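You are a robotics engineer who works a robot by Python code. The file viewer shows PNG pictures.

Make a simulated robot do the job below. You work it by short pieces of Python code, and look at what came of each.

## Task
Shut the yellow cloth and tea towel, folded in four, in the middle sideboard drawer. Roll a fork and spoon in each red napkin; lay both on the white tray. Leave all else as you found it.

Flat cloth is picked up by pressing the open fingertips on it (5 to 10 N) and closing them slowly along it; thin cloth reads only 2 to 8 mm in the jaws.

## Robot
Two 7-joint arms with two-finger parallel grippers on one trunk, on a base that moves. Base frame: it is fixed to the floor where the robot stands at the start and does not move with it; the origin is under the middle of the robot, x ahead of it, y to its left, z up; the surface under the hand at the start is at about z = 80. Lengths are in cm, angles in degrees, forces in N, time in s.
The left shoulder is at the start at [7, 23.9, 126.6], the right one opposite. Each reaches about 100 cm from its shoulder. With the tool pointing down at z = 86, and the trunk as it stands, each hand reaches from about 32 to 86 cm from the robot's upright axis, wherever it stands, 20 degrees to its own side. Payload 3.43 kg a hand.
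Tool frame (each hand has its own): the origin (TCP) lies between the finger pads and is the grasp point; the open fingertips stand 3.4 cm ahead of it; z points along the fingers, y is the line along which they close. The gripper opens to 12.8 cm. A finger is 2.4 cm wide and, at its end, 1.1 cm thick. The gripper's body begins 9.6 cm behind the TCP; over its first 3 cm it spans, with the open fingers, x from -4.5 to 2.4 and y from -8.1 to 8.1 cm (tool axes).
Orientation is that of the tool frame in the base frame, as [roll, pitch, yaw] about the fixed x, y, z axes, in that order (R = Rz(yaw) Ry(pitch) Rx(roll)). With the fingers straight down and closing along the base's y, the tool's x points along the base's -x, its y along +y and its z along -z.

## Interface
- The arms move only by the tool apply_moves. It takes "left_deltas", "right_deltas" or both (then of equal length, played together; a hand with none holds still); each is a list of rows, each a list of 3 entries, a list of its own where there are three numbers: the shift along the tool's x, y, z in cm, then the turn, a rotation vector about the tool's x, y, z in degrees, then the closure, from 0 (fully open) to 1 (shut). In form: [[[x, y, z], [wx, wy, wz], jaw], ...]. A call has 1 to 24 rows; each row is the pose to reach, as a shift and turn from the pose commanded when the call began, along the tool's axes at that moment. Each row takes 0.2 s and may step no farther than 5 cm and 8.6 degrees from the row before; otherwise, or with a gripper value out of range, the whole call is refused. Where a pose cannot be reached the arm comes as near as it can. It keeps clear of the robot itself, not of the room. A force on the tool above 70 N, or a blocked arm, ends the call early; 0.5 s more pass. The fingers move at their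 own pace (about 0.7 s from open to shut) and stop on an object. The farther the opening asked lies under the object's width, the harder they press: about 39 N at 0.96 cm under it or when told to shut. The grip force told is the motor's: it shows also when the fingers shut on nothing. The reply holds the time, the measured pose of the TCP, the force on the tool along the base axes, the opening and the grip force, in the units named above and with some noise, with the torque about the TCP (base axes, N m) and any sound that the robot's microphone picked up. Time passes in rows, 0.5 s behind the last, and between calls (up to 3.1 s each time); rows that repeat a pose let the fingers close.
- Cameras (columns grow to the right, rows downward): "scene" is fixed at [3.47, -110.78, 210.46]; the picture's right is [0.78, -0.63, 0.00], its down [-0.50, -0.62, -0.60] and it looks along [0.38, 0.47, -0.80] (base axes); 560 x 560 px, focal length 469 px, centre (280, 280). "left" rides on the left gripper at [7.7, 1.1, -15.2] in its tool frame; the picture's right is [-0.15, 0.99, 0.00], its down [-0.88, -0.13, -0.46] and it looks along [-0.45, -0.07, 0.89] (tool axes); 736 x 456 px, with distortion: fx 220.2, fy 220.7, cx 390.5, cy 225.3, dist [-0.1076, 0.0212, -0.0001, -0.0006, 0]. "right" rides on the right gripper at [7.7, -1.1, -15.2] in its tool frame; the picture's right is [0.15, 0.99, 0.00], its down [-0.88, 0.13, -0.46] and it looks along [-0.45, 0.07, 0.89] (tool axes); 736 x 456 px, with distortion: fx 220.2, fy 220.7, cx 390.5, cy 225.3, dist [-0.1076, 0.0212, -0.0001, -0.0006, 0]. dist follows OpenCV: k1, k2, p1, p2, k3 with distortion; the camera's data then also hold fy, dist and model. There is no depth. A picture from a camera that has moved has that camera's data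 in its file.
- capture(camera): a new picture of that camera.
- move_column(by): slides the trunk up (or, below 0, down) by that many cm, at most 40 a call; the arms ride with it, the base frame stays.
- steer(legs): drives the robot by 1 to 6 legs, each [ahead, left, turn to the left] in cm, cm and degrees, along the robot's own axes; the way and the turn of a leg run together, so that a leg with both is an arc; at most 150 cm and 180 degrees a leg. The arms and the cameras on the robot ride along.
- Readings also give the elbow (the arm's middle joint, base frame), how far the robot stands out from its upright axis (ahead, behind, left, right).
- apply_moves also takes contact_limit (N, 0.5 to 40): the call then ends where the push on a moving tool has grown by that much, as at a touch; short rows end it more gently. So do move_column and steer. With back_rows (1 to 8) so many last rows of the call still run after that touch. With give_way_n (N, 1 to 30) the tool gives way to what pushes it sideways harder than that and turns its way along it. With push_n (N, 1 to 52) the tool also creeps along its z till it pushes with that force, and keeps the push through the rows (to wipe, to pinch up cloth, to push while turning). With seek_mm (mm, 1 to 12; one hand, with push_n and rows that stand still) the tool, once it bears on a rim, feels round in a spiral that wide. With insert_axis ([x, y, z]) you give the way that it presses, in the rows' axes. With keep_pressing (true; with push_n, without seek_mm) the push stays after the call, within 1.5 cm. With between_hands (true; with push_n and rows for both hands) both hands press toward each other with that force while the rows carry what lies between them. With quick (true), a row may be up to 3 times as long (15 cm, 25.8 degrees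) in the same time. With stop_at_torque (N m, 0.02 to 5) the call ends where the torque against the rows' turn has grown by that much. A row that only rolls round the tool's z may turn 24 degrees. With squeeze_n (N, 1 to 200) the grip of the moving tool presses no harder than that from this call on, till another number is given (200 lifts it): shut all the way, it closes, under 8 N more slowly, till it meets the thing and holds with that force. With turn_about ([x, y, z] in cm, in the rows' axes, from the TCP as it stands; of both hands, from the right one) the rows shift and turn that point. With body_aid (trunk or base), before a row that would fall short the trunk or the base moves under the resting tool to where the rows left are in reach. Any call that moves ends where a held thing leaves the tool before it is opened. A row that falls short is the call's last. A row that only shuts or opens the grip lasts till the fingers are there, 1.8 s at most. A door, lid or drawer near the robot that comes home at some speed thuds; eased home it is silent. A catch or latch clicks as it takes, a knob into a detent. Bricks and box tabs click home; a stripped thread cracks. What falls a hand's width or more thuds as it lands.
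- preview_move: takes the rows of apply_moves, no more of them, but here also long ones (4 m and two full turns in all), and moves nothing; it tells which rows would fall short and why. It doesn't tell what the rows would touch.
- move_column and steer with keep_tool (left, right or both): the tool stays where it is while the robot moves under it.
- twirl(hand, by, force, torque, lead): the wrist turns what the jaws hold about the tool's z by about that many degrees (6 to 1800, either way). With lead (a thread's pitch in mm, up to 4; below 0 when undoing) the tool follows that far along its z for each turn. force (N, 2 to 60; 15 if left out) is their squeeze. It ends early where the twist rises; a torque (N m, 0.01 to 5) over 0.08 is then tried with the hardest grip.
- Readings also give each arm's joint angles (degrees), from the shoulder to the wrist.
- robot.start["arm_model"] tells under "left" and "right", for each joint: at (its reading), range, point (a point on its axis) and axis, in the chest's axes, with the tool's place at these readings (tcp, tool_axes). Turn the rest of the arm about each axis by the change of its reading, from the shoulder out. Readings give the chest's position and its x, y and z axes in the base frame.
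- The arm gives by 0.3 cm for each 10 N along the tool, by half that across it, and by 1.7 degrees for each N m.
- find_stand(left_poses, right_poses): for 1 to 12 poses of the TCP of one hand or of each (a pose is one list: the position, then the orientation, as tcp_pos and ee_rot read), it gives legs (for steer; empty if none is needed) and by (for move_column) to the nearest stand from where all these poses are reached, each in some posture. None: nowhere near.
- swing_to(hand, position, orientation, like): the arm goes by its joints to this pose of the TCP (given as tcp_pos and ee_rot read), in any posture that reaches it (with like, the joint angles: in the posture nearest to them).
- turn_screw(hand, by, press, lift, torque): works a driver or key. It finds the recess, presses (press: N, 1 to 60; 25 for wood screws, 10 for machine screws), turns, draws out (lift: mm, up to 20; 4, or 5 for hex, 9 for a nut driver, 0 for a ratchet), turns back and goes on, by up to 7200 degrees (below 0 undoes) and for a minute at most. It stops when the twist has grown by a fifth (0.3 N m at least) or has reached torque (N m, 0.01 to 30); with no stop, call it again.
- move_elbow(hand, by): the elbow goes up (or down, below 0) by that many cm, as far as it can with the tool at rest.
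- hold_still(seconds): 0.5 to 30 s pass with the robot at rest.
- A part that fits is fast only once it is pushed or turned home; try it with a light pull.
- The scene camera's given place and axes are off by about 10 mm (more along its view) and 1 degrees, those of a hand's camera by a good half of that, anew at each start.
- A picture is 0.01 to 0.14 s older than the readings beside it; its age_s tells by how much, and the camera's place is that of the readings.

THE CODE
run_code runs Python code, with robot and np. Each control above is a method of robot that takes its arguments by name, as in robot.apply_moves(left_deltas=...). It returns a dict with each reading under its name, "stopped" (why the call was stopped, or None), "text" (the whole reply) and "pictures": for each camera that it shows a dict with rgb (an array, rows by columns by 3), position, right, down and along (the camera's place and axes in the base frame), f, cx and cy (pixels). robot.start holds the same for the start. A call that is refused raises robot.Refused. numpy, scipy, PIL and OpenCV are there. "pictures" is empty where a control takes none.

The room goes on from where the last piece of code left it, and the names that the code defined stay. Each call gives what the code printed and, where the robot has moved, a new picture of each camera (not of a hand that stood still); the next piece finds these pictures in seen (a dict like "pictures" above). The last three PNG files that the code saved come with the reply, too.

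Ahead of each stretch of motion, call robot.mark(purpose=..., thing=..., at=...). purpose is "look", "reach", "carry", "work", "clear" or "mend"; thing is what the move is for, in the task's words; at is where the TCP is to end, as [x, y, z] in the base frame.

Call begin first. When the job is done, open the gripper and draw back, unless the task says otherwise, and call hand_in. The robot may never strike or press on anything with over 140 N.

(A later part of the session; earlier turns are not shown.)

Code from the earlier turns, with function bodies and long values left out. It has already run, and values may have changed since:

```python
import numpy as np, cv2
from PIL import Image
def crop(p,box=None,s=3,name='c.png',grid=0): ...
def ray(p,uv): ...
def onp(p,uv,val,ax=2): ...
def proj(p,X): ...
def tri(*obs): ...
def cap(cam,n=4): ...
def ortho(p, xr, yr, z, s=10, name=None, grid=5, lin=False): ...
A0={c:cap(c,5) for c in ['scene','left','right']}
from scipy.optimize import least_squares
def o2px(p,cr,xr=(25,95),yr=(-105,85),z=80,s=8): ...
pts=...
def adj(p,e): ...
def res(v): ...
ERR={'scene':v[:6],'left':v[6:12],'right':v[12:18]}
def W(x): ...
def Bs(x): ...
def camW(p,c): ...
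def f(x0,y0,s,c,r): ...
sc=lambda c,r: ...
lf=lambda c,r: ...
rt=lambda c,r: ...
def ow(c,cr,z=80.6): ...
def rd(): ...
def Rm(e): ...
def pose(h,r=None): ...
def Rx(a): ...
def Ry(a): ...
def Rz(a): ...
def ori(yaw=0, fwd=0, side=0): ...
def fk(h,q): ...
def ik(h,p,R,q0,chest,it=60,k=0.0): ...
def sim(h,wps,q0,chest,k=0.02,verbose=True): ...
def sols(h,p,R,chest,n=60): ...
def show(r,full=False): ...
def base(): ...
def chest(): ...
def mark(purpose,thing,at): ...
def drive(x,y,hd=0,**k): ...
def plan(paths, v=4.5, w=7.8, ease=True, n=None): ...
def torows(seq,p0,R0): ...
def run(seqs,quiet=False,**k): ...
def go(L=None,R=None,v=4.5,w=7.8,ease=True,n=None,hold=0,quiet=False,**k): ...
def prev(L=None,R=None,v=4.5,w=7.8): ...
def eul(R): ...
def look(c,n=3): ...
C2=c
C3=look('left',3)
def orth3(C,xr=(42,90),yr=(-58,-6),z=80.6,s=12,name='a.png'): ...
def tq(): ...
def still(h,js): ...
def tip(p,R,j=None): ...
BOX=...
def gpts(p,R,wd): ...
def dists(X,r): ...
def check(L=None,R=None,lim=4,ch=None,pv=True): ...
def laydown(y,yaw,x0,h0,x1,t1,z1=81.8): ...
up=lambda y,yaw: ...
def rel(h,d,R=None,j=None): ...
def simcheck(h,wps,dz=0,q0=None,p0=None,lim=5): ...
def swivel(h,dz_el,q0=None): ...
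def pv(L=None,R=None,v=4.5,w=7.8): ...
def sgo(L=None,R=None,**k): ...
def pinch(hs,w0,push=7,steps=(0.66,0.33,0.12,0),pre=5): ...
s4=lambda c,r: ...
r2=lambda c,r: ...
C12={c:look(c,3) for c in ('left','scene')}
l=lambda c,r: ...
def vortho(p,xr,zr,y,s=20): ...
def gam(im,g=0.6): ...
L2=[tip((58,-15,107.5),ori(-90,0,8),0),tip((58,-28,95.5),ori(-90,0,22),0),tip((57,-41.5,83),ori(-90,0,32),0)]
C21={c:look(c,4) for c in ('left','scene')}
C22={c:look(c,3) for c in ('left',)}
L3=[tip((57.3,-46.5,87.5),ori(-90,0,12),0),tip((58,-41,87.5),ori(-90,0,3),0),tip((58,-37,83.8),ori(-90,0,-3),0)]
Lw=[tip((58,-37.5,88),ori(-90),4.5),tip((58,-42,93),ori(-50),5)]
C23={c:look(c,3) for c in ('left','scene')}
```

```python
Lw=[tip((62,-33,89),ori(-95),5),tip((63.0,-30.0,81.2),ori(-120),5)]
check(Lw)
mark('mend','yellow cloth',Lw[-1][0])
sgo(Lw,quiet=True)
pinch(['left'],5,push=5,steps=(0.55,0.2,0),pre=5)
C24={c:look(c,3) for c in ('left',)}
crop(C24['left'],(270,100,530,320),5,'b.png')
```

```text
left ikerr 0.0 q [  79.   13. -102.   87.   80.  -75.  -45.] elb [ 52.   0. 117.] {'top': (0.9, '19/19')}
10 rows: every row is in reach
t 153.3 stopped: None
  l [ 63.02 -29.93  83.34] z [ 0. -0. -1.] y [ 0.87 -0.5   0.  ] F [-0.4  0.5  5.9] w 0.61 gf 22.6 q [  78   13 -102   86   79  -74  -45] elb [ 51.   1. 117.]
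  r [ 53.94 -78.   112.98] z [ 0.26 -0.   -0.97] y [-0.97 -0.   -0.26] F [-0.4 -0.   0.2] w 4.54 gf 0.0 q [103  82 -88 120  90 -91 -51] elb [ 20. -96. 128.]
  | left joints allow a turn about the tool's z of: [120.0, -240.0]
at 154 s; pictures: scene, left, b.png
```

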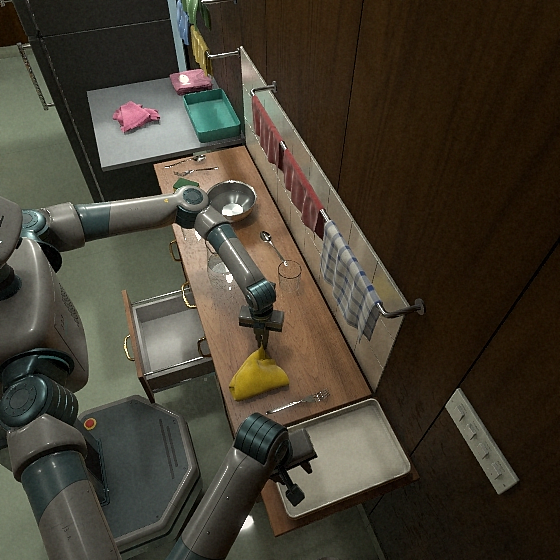

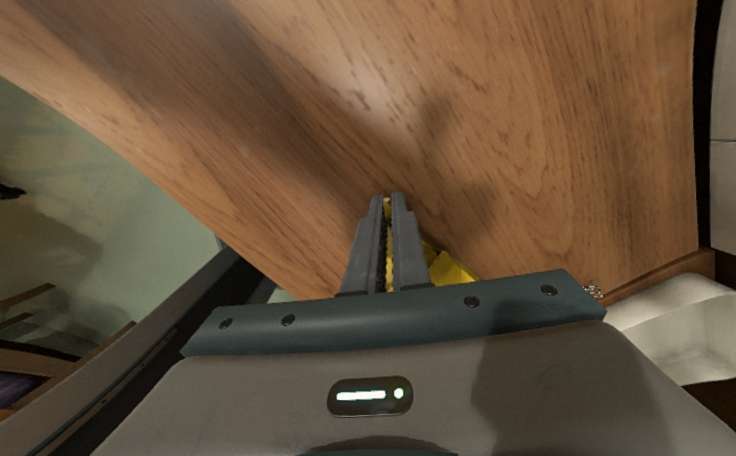

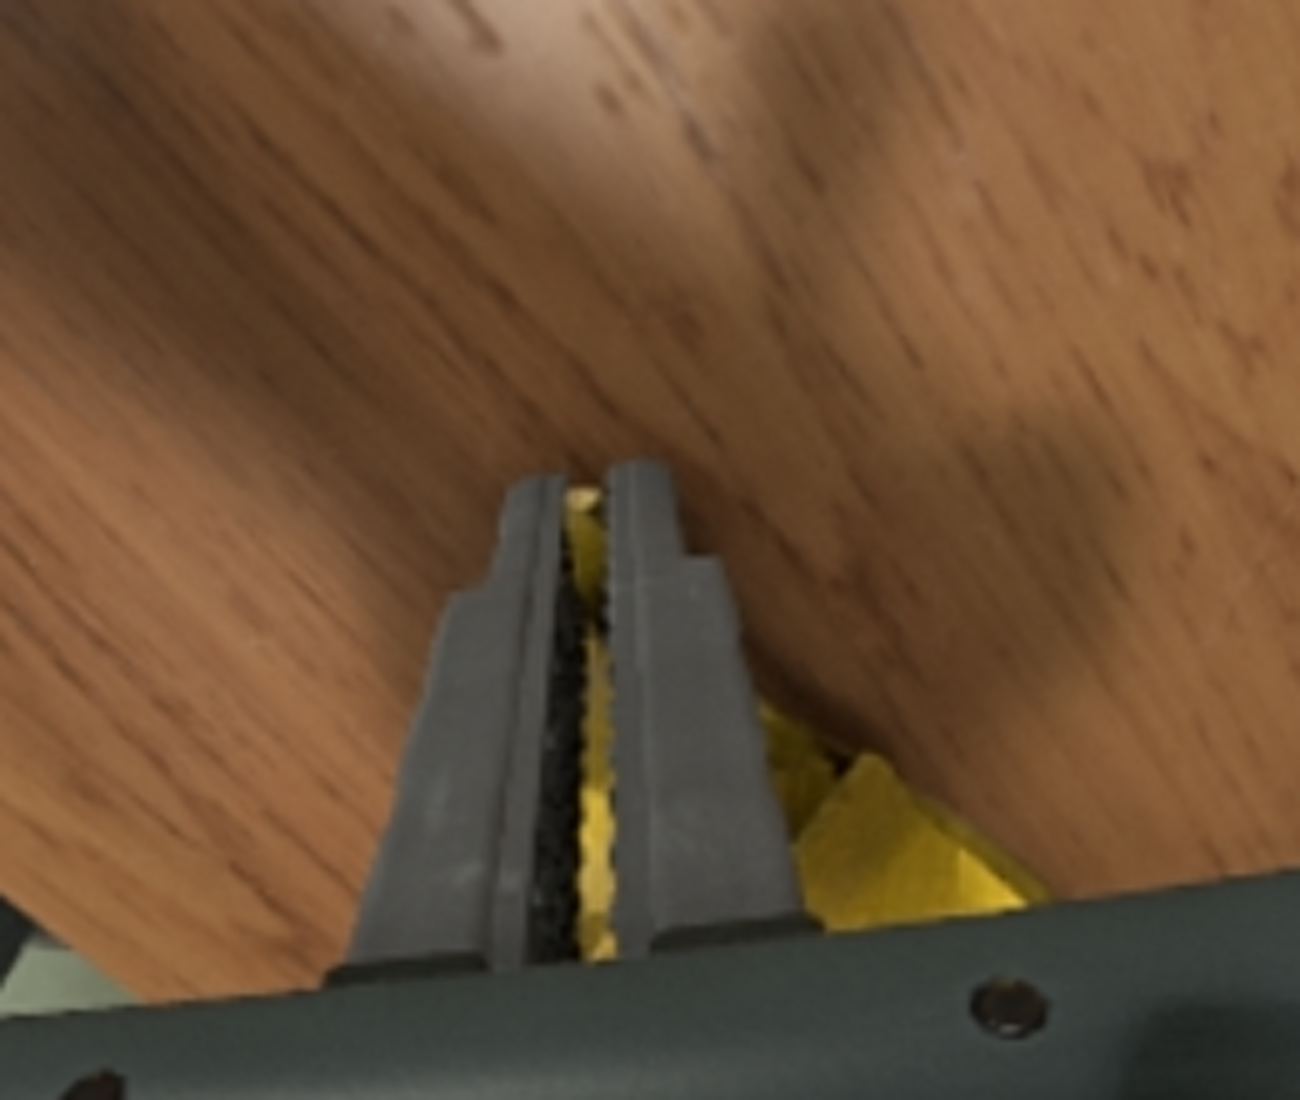

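```python
ZT=80.0; BOX['top']=(46.5,90,-56.8,72.3,0,80.0); BOX['dfloor']=(21,55,-9,25,30,33.8)
Lw=[tip((62,-32,95),ori(-115),0),tip((60,-30,112),ori(-100,10),0),tip((60,-27,126),ori(-90,25),0)]
check(Lw)
mark('mend','yellow cloth',Lw[-1][0])
sgo(Lw,v=3.5)
robot.capture(camera='scene')
C25={c:look(c,4) for c in ('left','right','scene')}
Image.fromarray(gam(vortho(C25['scene'],(42,78),(76,130),-27))).save('a.png'); crop(C25['left'],(270,80,530,320),4,'b.png')
```

```text
left ikerr 0.0 q [117.  21. -83. 110.  94. -96.  -2.] elb [ 46.   6. 145.] {'top': (0.9, '1/25')}
12 rows: every row is in reach
t 157.2 stopped: None
  l [ 58.59 -27.   128.94] z [ 0.42 -0.   -0.91] y [ 0.91 -0.    0.42] F [ 0.5 -0.7  0.2] w 0.42 gf 38.7 q [117  22 -82 111  95 -96  -1] elb [ 46.   7. 145.]
  r [ 54.   -78.02 112.95] z [ 0.26 -0.   -0.97] y [-0.97 -0.   -0.26] F [-0.4 -0.4  0.2] w 4.54 gf 0.0 q [103  82 -88 120  90 -91 -51] elb [ 20. -96. 128.]
  | left joints allow a turn about the tool's z of: [170.0, -170.0]
at 161 s; pictures: scene, left, a.png, b.png
```

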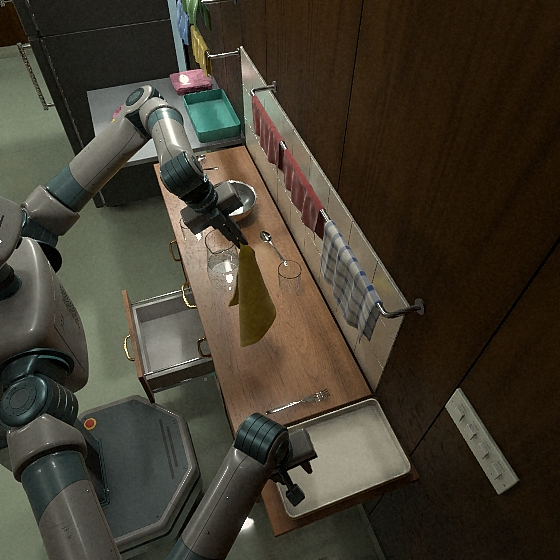

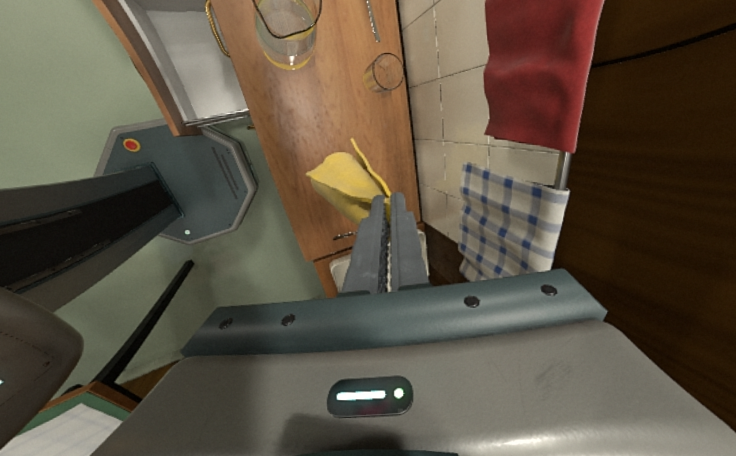

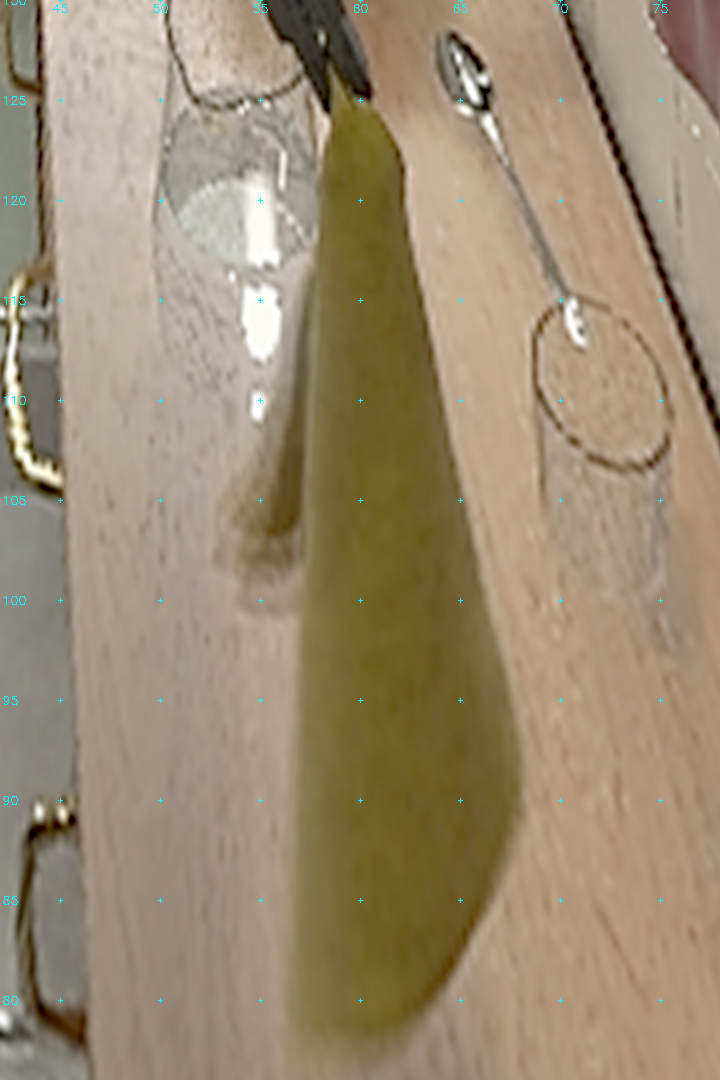

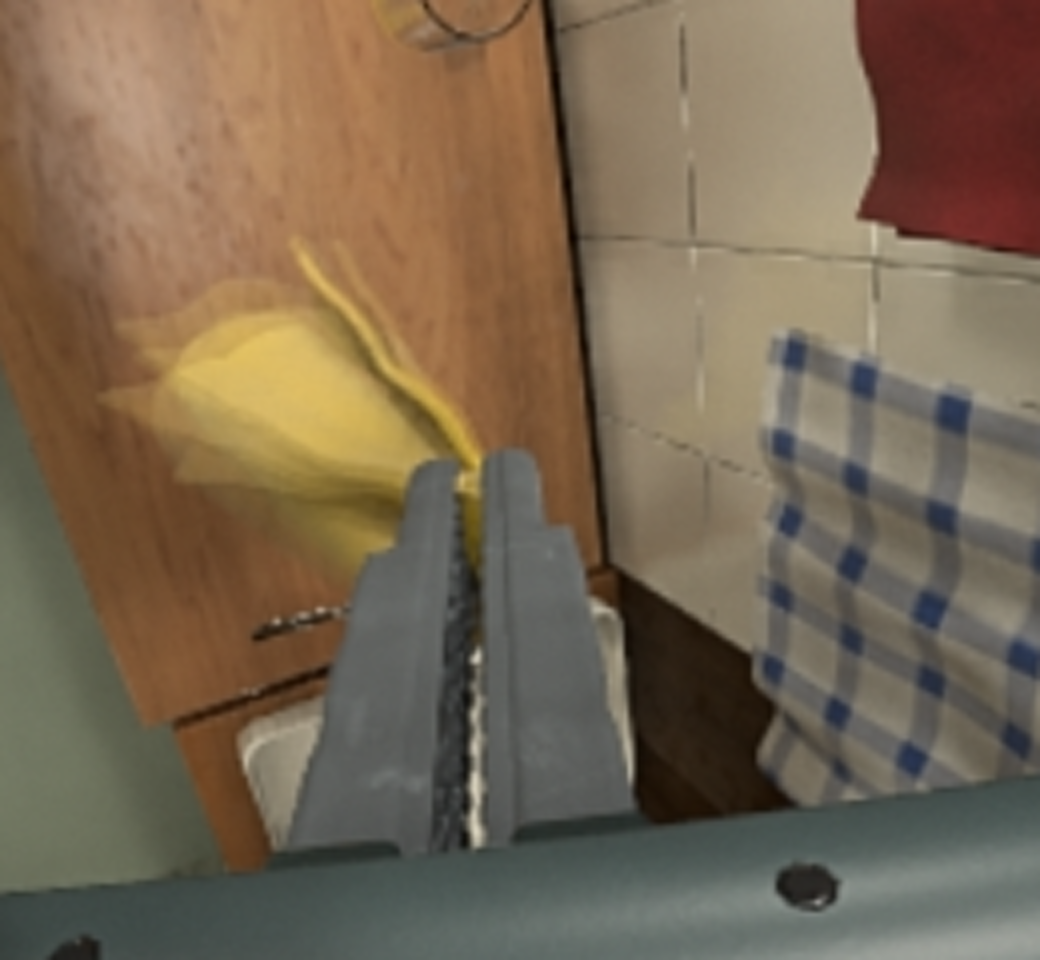

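```python
def settle(cam='left',n=14):
    a=robot.capture(camera=cam)['pictures'][cam]['rgb'].astype(float)
    for i in range(n):
        r=robot.capture(camera=cam); b=r['pictures'][cam]['rgb'].astype(float)
        d=(cv2.blur(np.abs(a-b).mean(2),(5,5))>14).sum(); a=b
        if d<25: break
    print('settle',i,d,r.get('t'))
settle()
C25={c:look(c,3) for c in ('left','scene')}
crop(gam(C25['scene']['rgb']),(210,230,300,360),8,'a.png',10); crop(C25['left'],(280,110,440,270),6,'b.png',10)
```

```text
settle 0 0 None
at 164 s; pictures: a.png, b.png
```

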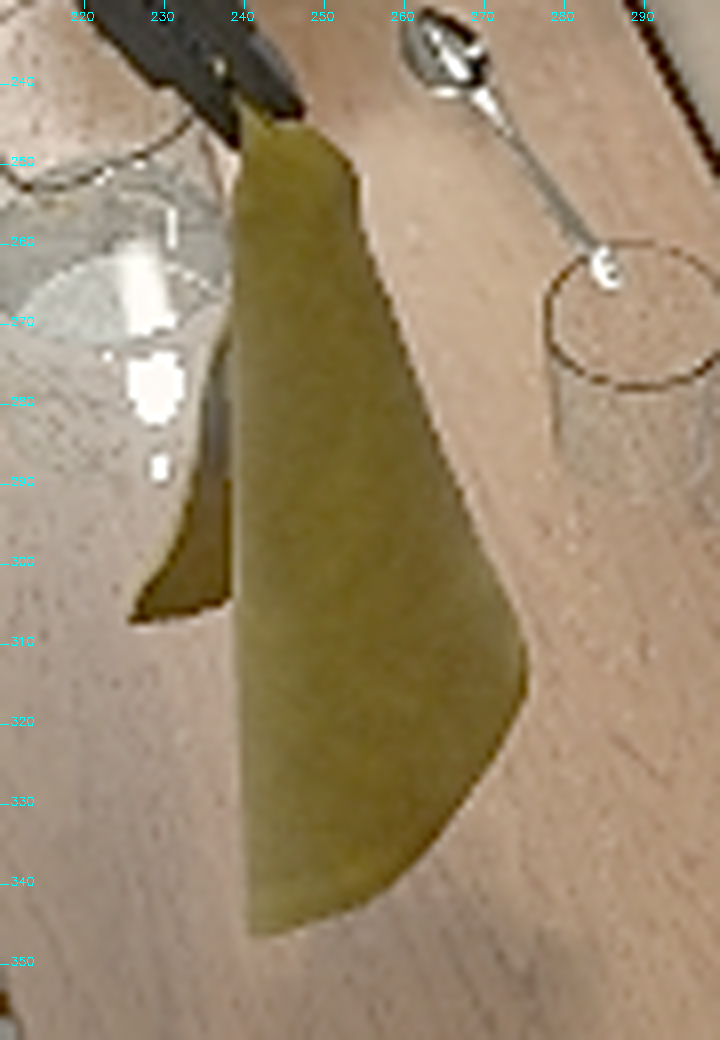

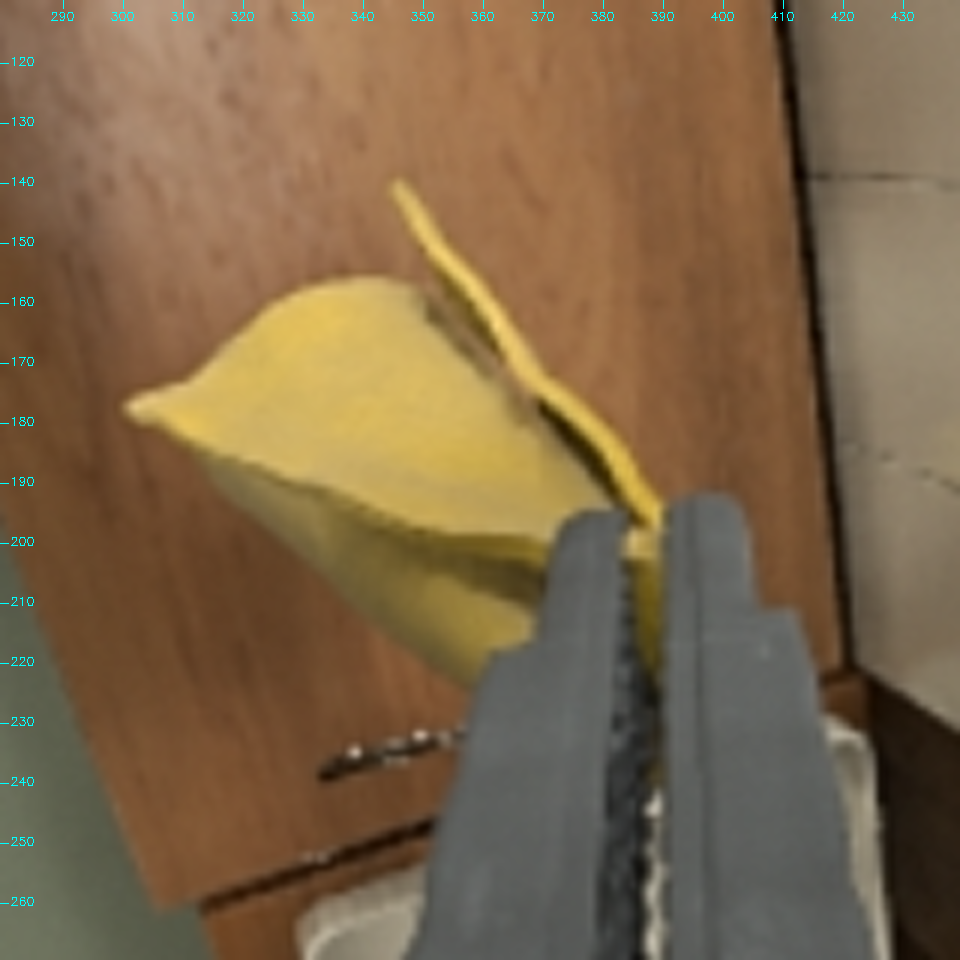

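```python
views=[]
for nm in ['C0','C1','C4','C5','C6','C7','C8','C9','C10','C11','C12','C15','C19','C21','C22','C23','C24','C25']:
    for c,p in globals()[nm].items():
        if c=='scene' and nm not in('C0','C12'): continue
        views.append((c,p))
views+=[('left',C2),('left',C3)]
# drop duplicates of the same pose
V=[]
for c,p in views:
    if c=='scene' or not any(c==c2 and np.linalg.norm(p['position']-p2['position'])<1.5 and p['along']@p2['along']>0.999 for c2,p2 in V): V.append((c,p))
print(len(V))
sift=cv2.SIFT_create(3000,contrastThreshold=0.012)
def gmask(c):
    m=np.full((456,736),255,np.uint8)
    poly=[(80,456),(175,355),(210,305),(235,280),(300,200),(470,180),(540,262),(600,275),(620,320),(736,420),(736,456)] if c=='left' else [(0,456),(160,320),(195,270),(300,185),(470,200),(530,290),(590,320),(600,365),(680,456)]
    cv2.fillPoly(m,[np.array(poly)],0); return m
FE=[]
for c,p in V:
    g=cv2.createCLAHE(3,(8,8)).apply(cv2.cvtColor(p['rgb'],cv2.COLOR_RGB2GRAY))
    k,d=sift.detectAndCompute(g,None if c=='scene' else gmask(c)); FE.append((np.array([a.pt for a in k]),d))
def rays(p,uv):
    if 'dist' in p:
        K=np.array([[p['f'],0,p['cx']],[0,p['fy'],p['cy']],[0,0,1.]]); q=cv2.undistortPointsIter(uv.reshape(-1,1,2).astype(float),K,np.array(p['dist'],float),None,None,(3,50,1e-9))[:,0]
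    else: q=(uv-[p['cx'],p['cy']])/p['f']
    d=np.c_[q,np.ones(len(q))]; return d/np.linalg.norm(d,axis=1)[:,None]
def Rc(p): return np.stack([p['right'],p['down'],p['along']],1)
def pairres(p1,d1,p2,d2):
    a=d1@Rc(p1).T; b=d2@Rc(p2).T; t=p2['position']-p1['position']; n=np.cross(a,b); nn=np.linalg.norm(n,axis=1)
    s1=np.einsum('ij,ij->i',np.cross(t,b),n)/nn**2; s2=np.einsum('ij,ij->i',np.cross(t,a),n)/nn**2
    gap=(n@t)/nn; X=p1['position']+a*s1[:,None]
    return gap/np.sqrt(s1**2+s2**2)*220,s1,s2,X
bf=cv2.BFMatcher(); PR=[]
for i in range(len(V)):
    for j in range(i+1,len(V)):
        if np.linalg.norm(V[i][1]['position']-V[j][1]['position'])<4: continue
        m=[a for a,b in bf.knnMatch(FE[i][1],FE[j][1],k=2) if a.distance<0.72*b.distance]
        if len(m)<4: continue
        d1=rays(V[i][1],FE[i][0][[a.queryIdx for a in m]]); d2=rays(V[j][1],FE[j][0][[a.trainIdx for a in m]])
        e,s1,s2,X=pairres(V[i][1],d1,V[j][1],d2); ok=(np.abs(e)<6)&(s1>8)&(s2>8)&(s1<300)&(X[:,2]>-8)&(X[:,0]<95)
        if ok.sum()>=3: PR.append((i,j,d1[ok],d2[ok]))
print(len(PR),sum(len(a[2]) for a in PR))
idx={'scene':0,'left':1,'right':2}
def rs(v):
    Q=[adj(p,v[6*idx[c]:6*idx[c]+6]) for c,p in V]
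    r=[pairres(Q[i],d1,Q[j],d2)[0]/0.7*min(1,np.sqrt(25/len(d1))) for i,j,d1,d2 in PR]
    E=np.concatenate([ERR[c] for c in idx])+v
    return np.concatenate(r+[E/np.array([.8,.8,1.5,.9,.9,.9]+[.4]*3+[.5]*3+[.4]*3+[.5]*3)])
s=least_squares(rs,np.zeros(18),loss='cauchy'); print(s.x.reshape(3,6), np.median(np.abs(rs(np.zeros(18)))),np.median(np.abs(s.fun)))
print(np.sqrt(np.diag(np.linalg.inv(s.jac.T@s.jac))).reshape(3,6))
from collections import Counter; print(Counter([(V[i][0],V[j][0]) for i,j,a,b in PR for _ in a]))
DE=s.x.reshape(3,6)
```

```text
29
108 1286
[[ 0.69  0.6  -1.11  0.21 -0.04  0.01]
 [-0.05  0.2   0.17 -0.25  0.25  0.02]
 [ 0.57 -0.12  0.07 -0.5  -0.26  0.04]] 0.5025388973702467 0.3356347848271184
[[1.02 0.79 0.7  0.24 0.33 0.17]
 [0.07 0.06 0.09 0.06 0.06 0.07]
 [0.12 0.1  0.11 0.08 0.08 0.08]]
Counter({('left', 'left'): 689, ('right', 'right'): 272, ('left', 'right'): 126, ('right', 'left'): 126, ('scene', 'right'): 21, ('right', 'scene'): 21, ('scene', 'left'): 20, ('left', 'scene'): 11})
at 164 s; pictures: none, as the robot has not moved
```

```python
def fix(p,c): return adj(p,DE[idx[c]])
for c in ('left','right'): ERR[c]=ERR[c]+DE[idx[c]]
N0={c:camW(A0[c],c) for c in A0}
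ob=[]
zz=dict(A=80.3,B=80.3,C=80.3,D=80.3,BR=80,fk=80.3,fk2=80.3,sp=81)
for k in zz:
    Xs=[onp(N0[c],o2px(A0[c],pts[k][c]),zz[k]) for c in ('left','right') if c in pts[k]]
    print(k,np.array(Xs).round(1).tolist()); ob.append((np.mean(Xs,0),o2px(A0['scene'],pts[k]['scene']),1.0))
# towel top corners, drawer corners, handle
ob.append((tri((N0['left'],f(0,200,4.5,358,490)),(N0['right'],f(0,180,5,797,660)))[0],f(230,70,4,398,603),3.0))
L12=fix(C12['left'],'left')
ob.append((onp(L12,f(120,0,2.5,748,225),33.8),f(110,270,7,218,372),1.2))
ob.append((onp(L12,f(120,0,2.5,963,28),53.8),f(110,270,7,82,145),1.2))
p,R=pose('left'); ob.append((p+R@[0,0,3.4]+R@[-1.2,0,0],f(210,230,8,268,134),1.0))
def rs2(e):
    q=adj(N0['scene'],e)
    return np.concatenate([(proj(q,X)[0]-uv)/s for X,uv,s in ob]+[(ERR['scene']+e)/np.array([.8,.8,1.5,1,1,1])])
s=least_squares(rs2,np.zeros(6),loss='soft_l1'); print(s.x,s.fun.round(1)); DE[0]=s.x; ERR['scene']=ERR['scene']+s.x
K25={c:fix(C25[c],c) for c in C25}
K1,e=tri((K25['left'],(300.5,177.5)),(K25['scene'],(225.5,307.5))); T=p+R@[0,0,3.4]; print('K1',K1,e,np.linalg.norm(K1-T))
o,d=ray(K25['left'],(345.5,139.5)); 
for t in (40,44,47,50): X=o+d*t; print(X,np.linalg.norm(X-T),proj(K25['scene'],X))
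for uv in ((335,156),(350,160),(315,187),(355,223)):
    o,d=ray(K25['left'],uv); print(uv,[ (o+d*t).round(1) for t in (46,52,58)])
```

```text
A [[51.1, -15.0, 80.3], [51.0, -14.7, 80.3]]
B [[83.2, -15.5, 80.3], [83.3, -15.5, 80.3]]
C [[83.2, -48.0, 80.3], [83.0, -48.3, 80.3]]
D [[51.1, -47.3, 80.3], [50.6, -47.1, 80.3]]
BR [[89.1, -56.5, 80.0], [89.2, -56.9, 80.0]]
fk [[57.4, -51.6, 80.3], [57.2, -51.7, 80.3]]
fk2 [[72.7, 61.3, 80.3]]
sp [[78.5, 16.7, 81.0], [78.7, 17.1, 81.0]]
[ 1.24  0.06 -0.48  0.07 -0.22  0.17] [-0.3 -0.3 -0.3 -0.8  0.3 -0.2  0.2 -0.1  0.1  0.5 -0.6 -1.  -0.9 -0.1
  0.8  0.6 17.5 12.5 -0.   0.2 -0.2  0.4  0.3  0.2  2.4 -0.2 -0.1  1.3
  0.5 -0.2]
K1 [ 53.58 -27.35 101.83] [0.1, 0.1] 24.86933925150872
[ 62.36 -22.58 104.35] 22.077309067200343 [[249.31 281.46]]
[ 63.26 -22.88 100.46] 25.92503754237837 [[253.1  289.56]]
[ 63.94 -23.1   97.55] 28.838040303000994 [[255.83 295.41]]
[ 64.61 -23.32  94.64] 31.76724044454116 [[258.48 301.07]]
(335, 156) [array([ 61. , -25.6,  98.2]), array([ 62. , -26.4,  92.4]), array([ 63. , -27.2,  86.5])]
(350, 160) [array([ 63.6, -27. ,  99. ]), array([ 64.9, -27.9,  93.2]), array([ 66.3, -28.9,  87.4])]
(315, 187) [array([ 55.6, -30.5,  98.6]), array([ 55.9, -31.9,  92.7]), array([ 56.1, -33.3,  86.9])]
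(355, 223) [array([ 60.9, -39. , 102.2]), array([ 61.9, -41.5,  96.8]), array([ 62.9, -44. ,  91.5])]
at 164 s; pictures: none, as the robot has not moved
```

```python
ob=[o for i,o in enumerate(ob) if i!=8]; N0['scene']=camW(A0['scene'],'scene')
s=least_squares(rs2,np.zeros(6),loss='soft_l1'); print(s.x,s.fun.round(1)); DE[0]+=s.x; ERR['scene']=ERR['scene']+s.x
K25={c:look(c,3) for c in ('left','scene')}
K1,e=tri((K25['left'],(300.5,177.5)),(K25['scene'],(225.5,307.5))); print(K1,e)
def epi(uvL,poly):
    best=None
    for a,b in zip(poly[:-1],poly[1:]):
        for t in np.linspace(0,1,30):
            uv=np.array(a)*(1-t)+np.array(b)*t; X,e=tri((K25['left'],uvL),(K25['scene'],uv))
            if best is None or e[0]<best[1]: best=(X.round(1),e[0],uv.round(1))
    return best
e1=[(225.5,307),(229,301),(232,297),(234,285),(235,277),(238,268)]; e2=[(225.5,307.5),(232,307),(238,305.3),(245,304)]
for uv in ((307,181),(315,186),(330,191),(350,198)): print('e1',epi(uv,e1))
for uv in ((306,174.5),(312,172),(320,164),(330,158)): print('e2',epi(uv,e2))
print(onp(K25['scene'],(241,346.5),-35,1),onp(K25['scene'],(275,313),-32,1))
```

```text
[-0.16 -0.06 -0.01 -0.02  0.04 -0.06] [-0.2 -0.3 -0.2 -0.7  0.4 -0.   0.3 -0.   0.1  0.7 -0.5 -0.9 -0.8 -0.2
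  0.9  0.7 -0.1  0.1 -0.2  0.3  0.6  0.3  2.2 -0.3 -0.1  1.3  0.5 -0.2]
[ 53.56 -27.34 101.86] [0.09, 0.09]
e1 (array([ 54.3, -27.8, 104.1]), 0.0, array([227.6, 303.5]))
e1 (array([ 55.2, -28.4, 106.6]), 0.01, array([230.6, 298.9]))
e1 (array([ 56.7, -28.2, 112.4]), 0.0, array([234.1, 283.9]))
e1 (array([ 58.1, -28.1, 118.2]), 0.0, array([237.9, 268.3]))
e2 (array([ 54.6, -27.2, 101.3]), 0.01, array([228.6, 307.3]))
e2 (array([ 55.7, -27.1, 100.9]), 0.01, array([232.6, 306.8]))
e2 (array([ 57.6, -26.2,  99.6]), 0.02, array([238.2, 305.3]))
e2 (array([ 59.8, -25.7,  98.6]), 0.07, array([245., 304.]))
[ 55.3  -35.    91.65] [ 66.84 -32.    99.11]
at 164 s; pictures: none, as the robot has not moved
```

```python
Rg=ori(0,58)
Rw=[((56,-58,105),ori(60,15),4.5),((52,-43,101),ori(30,22),4.5),tip((50,-32,100),ori(8,38),4.5),tip((51,-27.4,105),Rg,4.5)]
check(R=Rw)
```

```text
right ikerr 0.0 q [ 103.   -7. -113.  141.   50. -115.  148.] elb [ 52. -46. 134.] {}
17 rows: every row is in reach
at 164 s; pictures: scene
```

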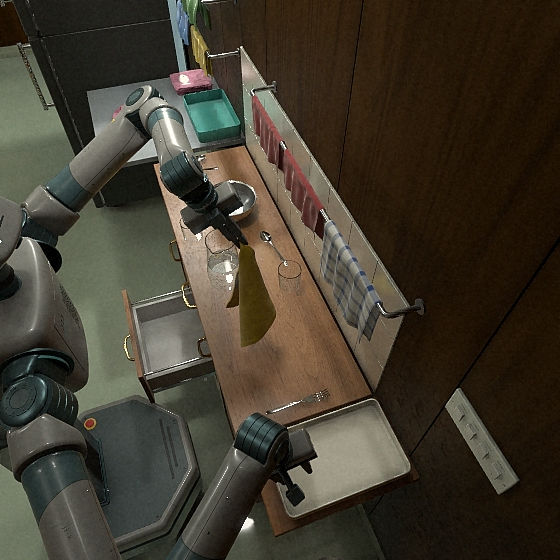

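```python
mark('mend','yellow cloth',Rw[-1][0])
go(R=Rw)
K26={c:look(c,2) for c in ('left','right','scene')}
crop(K26['right'],(270,60,530,320),4,'a.png',20); print(proj(K26['right'],K1))
crop(K26['left'],(260,110,440,270),5,'b.png',10)
```

```text
t 168.6 stopped: None
  l [ 58.53 -26.85 128.93] z [ 0.42 -0.   -0.91] y [ 0.91 -0.    0.42] F [ 0.9 -0.  -0.1] w 0.42 gf 39.5 q [117  21 -82 111  95 -97  -1] elb [ 46.   6. 145.]
  r [ 48.16 -27.38 107.03] z [ 0.85  0.   -0.53] y [0. 1. 0.] F [-1.5 -1.2  0.7] w 4.54 gf 0.0 q [ 103   -7 -112  141   50 -116  149] elb [ 52. -46. 135.]
  | right joints allow a turn about the tool's z of: [20.0, -90.0]
[[388.5 184.2]]
at 169 s; pictures: scene, right, a.png, b.png
```

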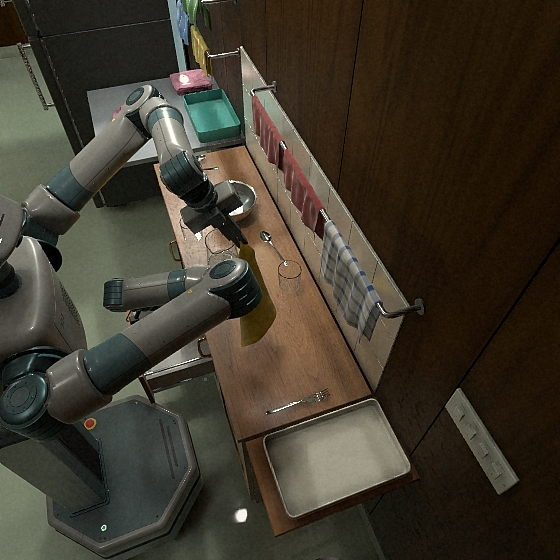

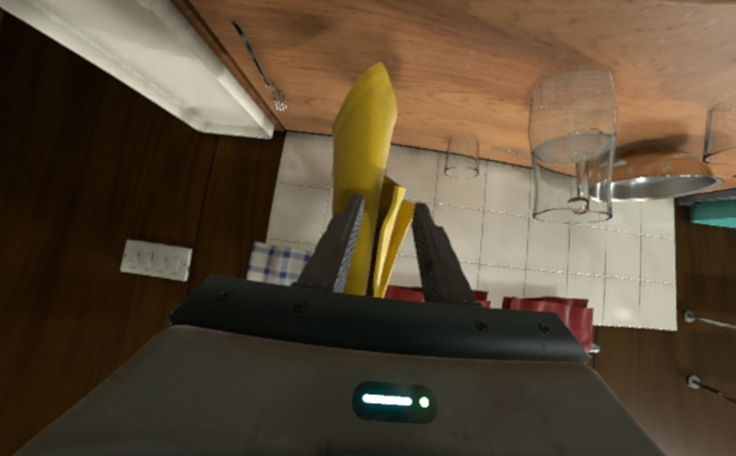

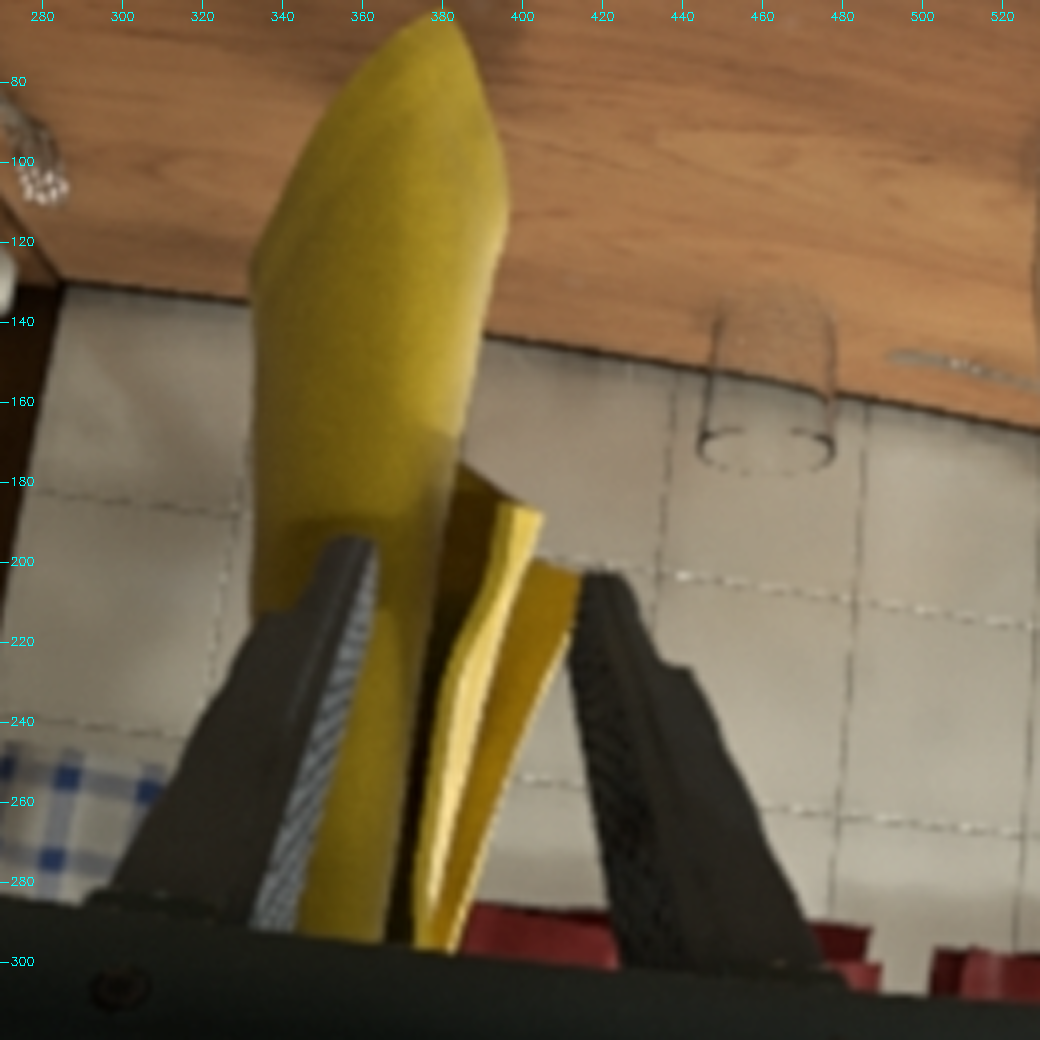

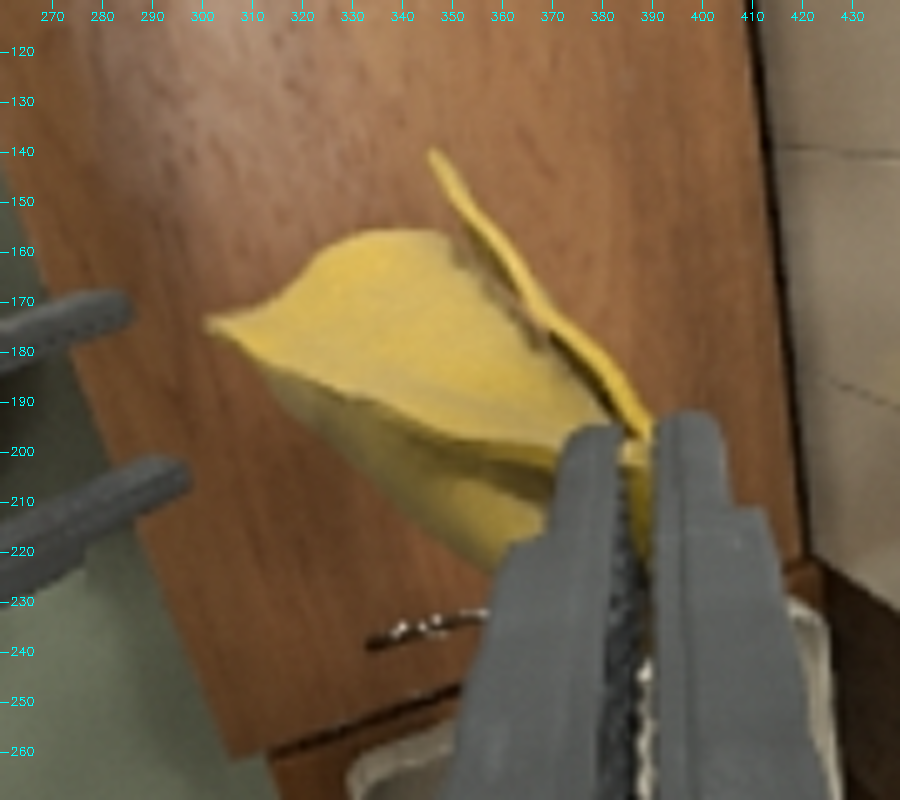

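```python
K1,e=tri((K26['left'],(300.5,174)),(K26['right'],(399.5,186.5))); print(K1,e)
print('bottom',tri((K26['scene'],(241,346.5)),(K26['right'],(381,63))))
print('K2',tri((K26['left'],(345.5,139.5)),(K26['right'],(418,204))))
for x in (55,56,57,58): print(x,'fold edge',onp(K26['right'],(380,200),x,0),'sheet',onp(K26['right'],(386,228),x,0))
```

```text
[ 53.64 -26.34 101.96] [0.19, 0.19]
bottom (array([ 56.36, -30.52,  84.61]), [0.4, 0.4])
K2 (array([ 62.97, -22.49, 101.59]), [0.11, 0.11])
55 fold edge [ 55.   -28.01 103.35] sheet [ 55.   -26.98 106.32]
56 fold edge [ 56.   -28.01 103.15] sheet [ 56.   -26.94 106.24]
57 fold edge [ 57.   -28.01 102.95] sheet [ 57.   -26.9  106.16]
58 fold edge [ 58.   -28.02 102.74] sheet [ 58.   -26.86 106.09]
at 169 s; pictures: none, as the robot has not moved
```

```python
Rw=[tip((52.3,-26.5,104.1),Rg,3.2),tip((56.1,-26.5,101.7),Rg,3.2)]
mark('mend','yellow cloth',Rw[-1][0])
sgo(R=Rw,v=2,quiet=True)
go(R=[(None,None,0)],n=1)
K27={c:look(c,2) for c in ('left','right')}
crop(K27['right'],(300,80,500,320),4,'a.png',20); crop(K27['left'],(260,110,440,270),5,'b.png',10)
```

```text
t 171.2 stopped: None
  l [ 58.53 -26.82 128.93] z [ 0.42 -0.   -0.91] y [ 0.91 -0.    0.42] F [ 0.3 -0.6  0.5] w 0.42 gf 39.1 q [117  21 -82 111  95 -96  -1] elb [ 46.   6. 145.]
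  r [ 53.18 -26.47 103.49] z [ 0.85 -0.   -0.53] y [ 0.  1. -0.] F [-1.5 -0.9  1.2] w 0.26 gf 38.5 q [ 106   -7 -122  134   44 -104  148] elb [ 52. -46. 136.]
  | right joints allow a turn about the tool's z of: [40.0, -70.0]
at 172 s; pictures: scene, right, a.png, b.png
```

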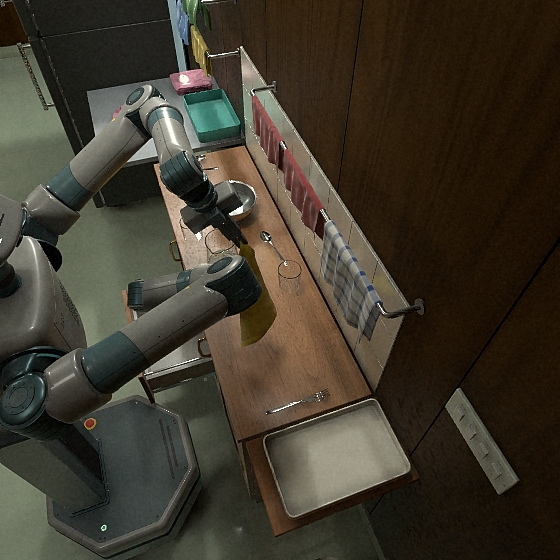

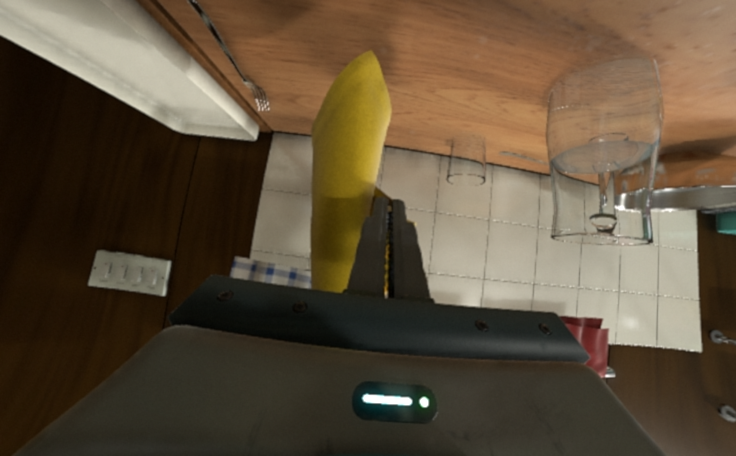

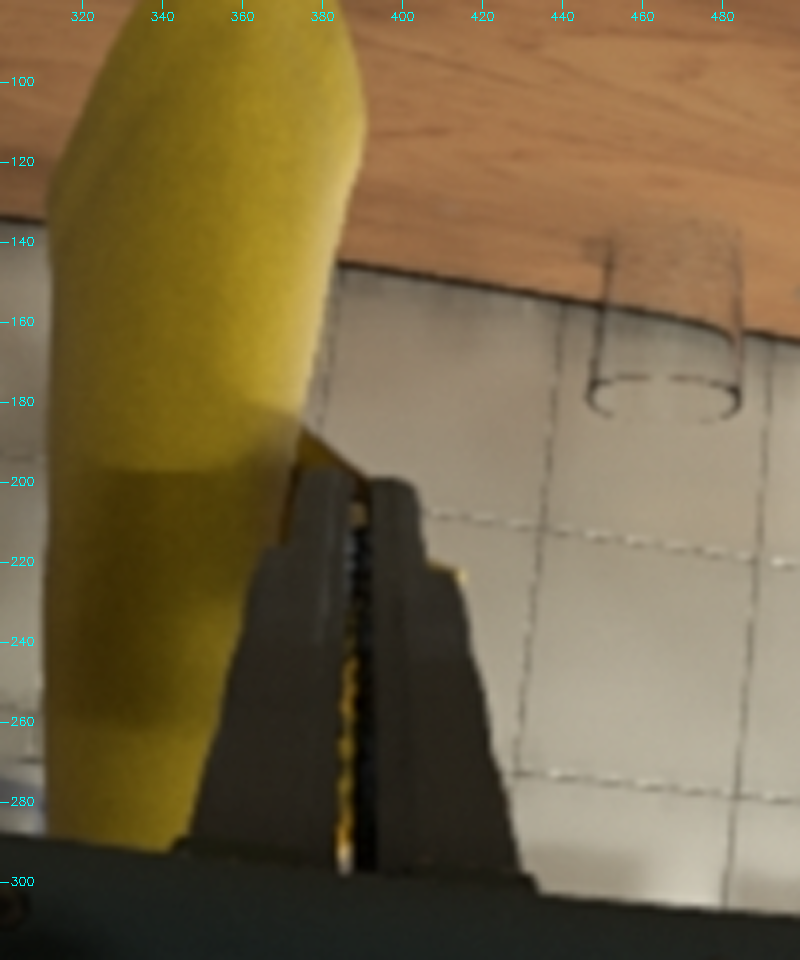

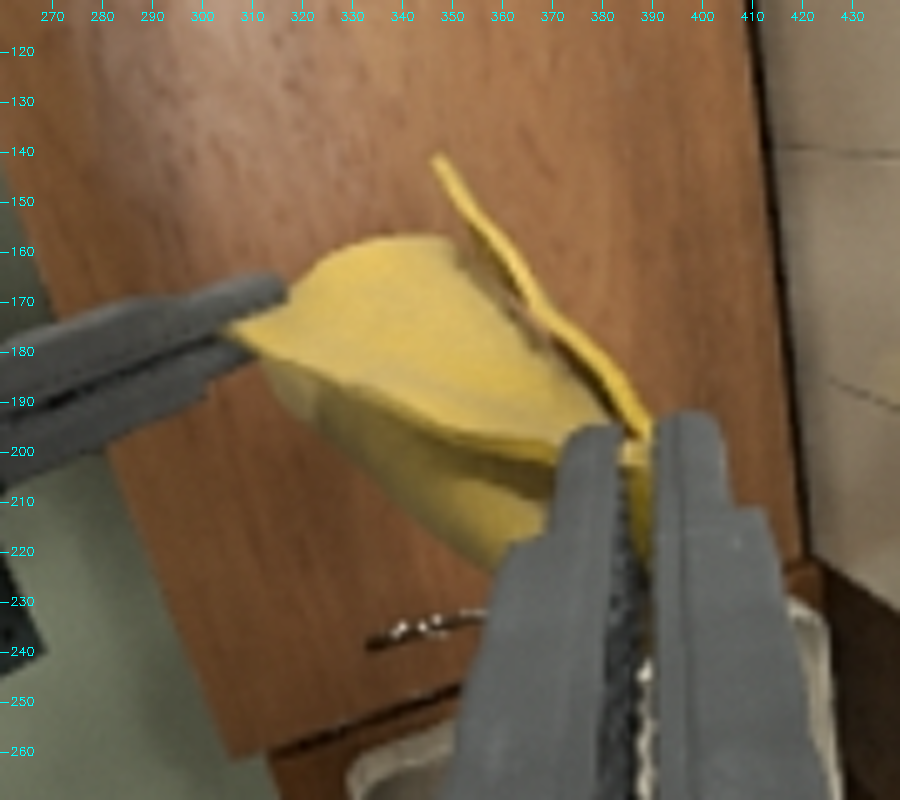

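```python
Lw=[];Rw=[]
for s in (0.33,0.66,1):
    a=np.radians(90*s); d=np.array([0.16*(1-s),np.sin(a),np.cos(a)]); d/=np.linalg.norm(d); m=np.array([58,-26.7,114])+np.array([6,-5.3,0.5])*s; L=24.3+1.7*s
    Lw.append(tip(m+d*L/2,ori(-90,25+8*s),0)); Rw.append(tip(m-d*L/2,ori(90*s,58-25*s),0))
check(Lw,Rw)
```

```text
left ikerr 0.0 q [106.  33. -91. 124.  73. -89.   0.] elb [ 46.  15. 137.] {}
right ikerr 0.0 q [ 148.   18. -147.  127.   82.  -38.   10.] elb [ 35. -66. 160.] {}
13 rows: every row is in reach
at 172 s; pictures: scene
```

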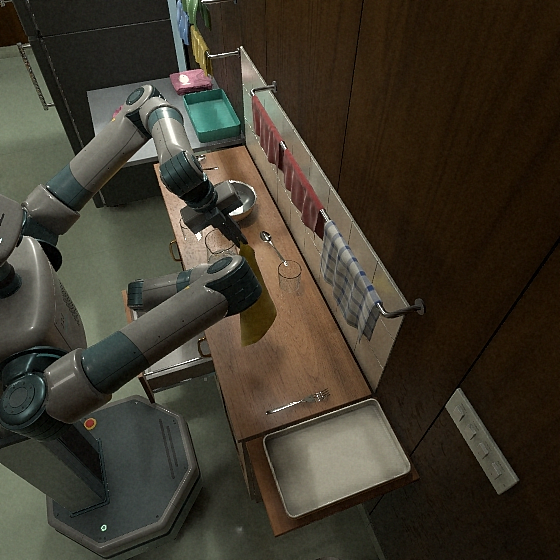

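```python
mark('mend','yellow cloth',Rw[-1][0])
go(Lw,Rw,v=3,w=6)
settle()
K28={c:look(c,2) for c in ('left','right','scene')}
crop(K28['left'],(250,80,500,320),3.5,'a.png',20); crop(K28['right'],(280,80,530,320),3.5,'b.png',20); crop(gam(K28['scene']['rgb']),(200,220,360,400),5,'c.png',20)
```

```text
t 176.2 stopped: None
  l [ 62.22 -19.19 117.39] z [ 0.55  0.   -0.84] y [0.84 0.   0.55] F [ 1.  -0.6  0.9] w 0.42 gf 38.8 q [106  33 -90 124  73 -90   1] elb [ 46.  14. 137.]
  r [ 62.21 -45.11 117.34] z [ 0.54  0.   -0.84] y [-0.84  0.   -0.54] F [-0.9  0.5 -0.4] w 0.26 gf 39.1 q [ 134   32 -126  127   79  -61    6] elb [ 39. -75. 151.]
  | left joints allow a turn about the tool's z of: [180.0, -180.0]
  | right joints allow a turn about the tool's z of: [170.0, -180.0]
settle 8 0 None
at 178 s; pictures: scene, right, left, a.png, b.png, c.png
```

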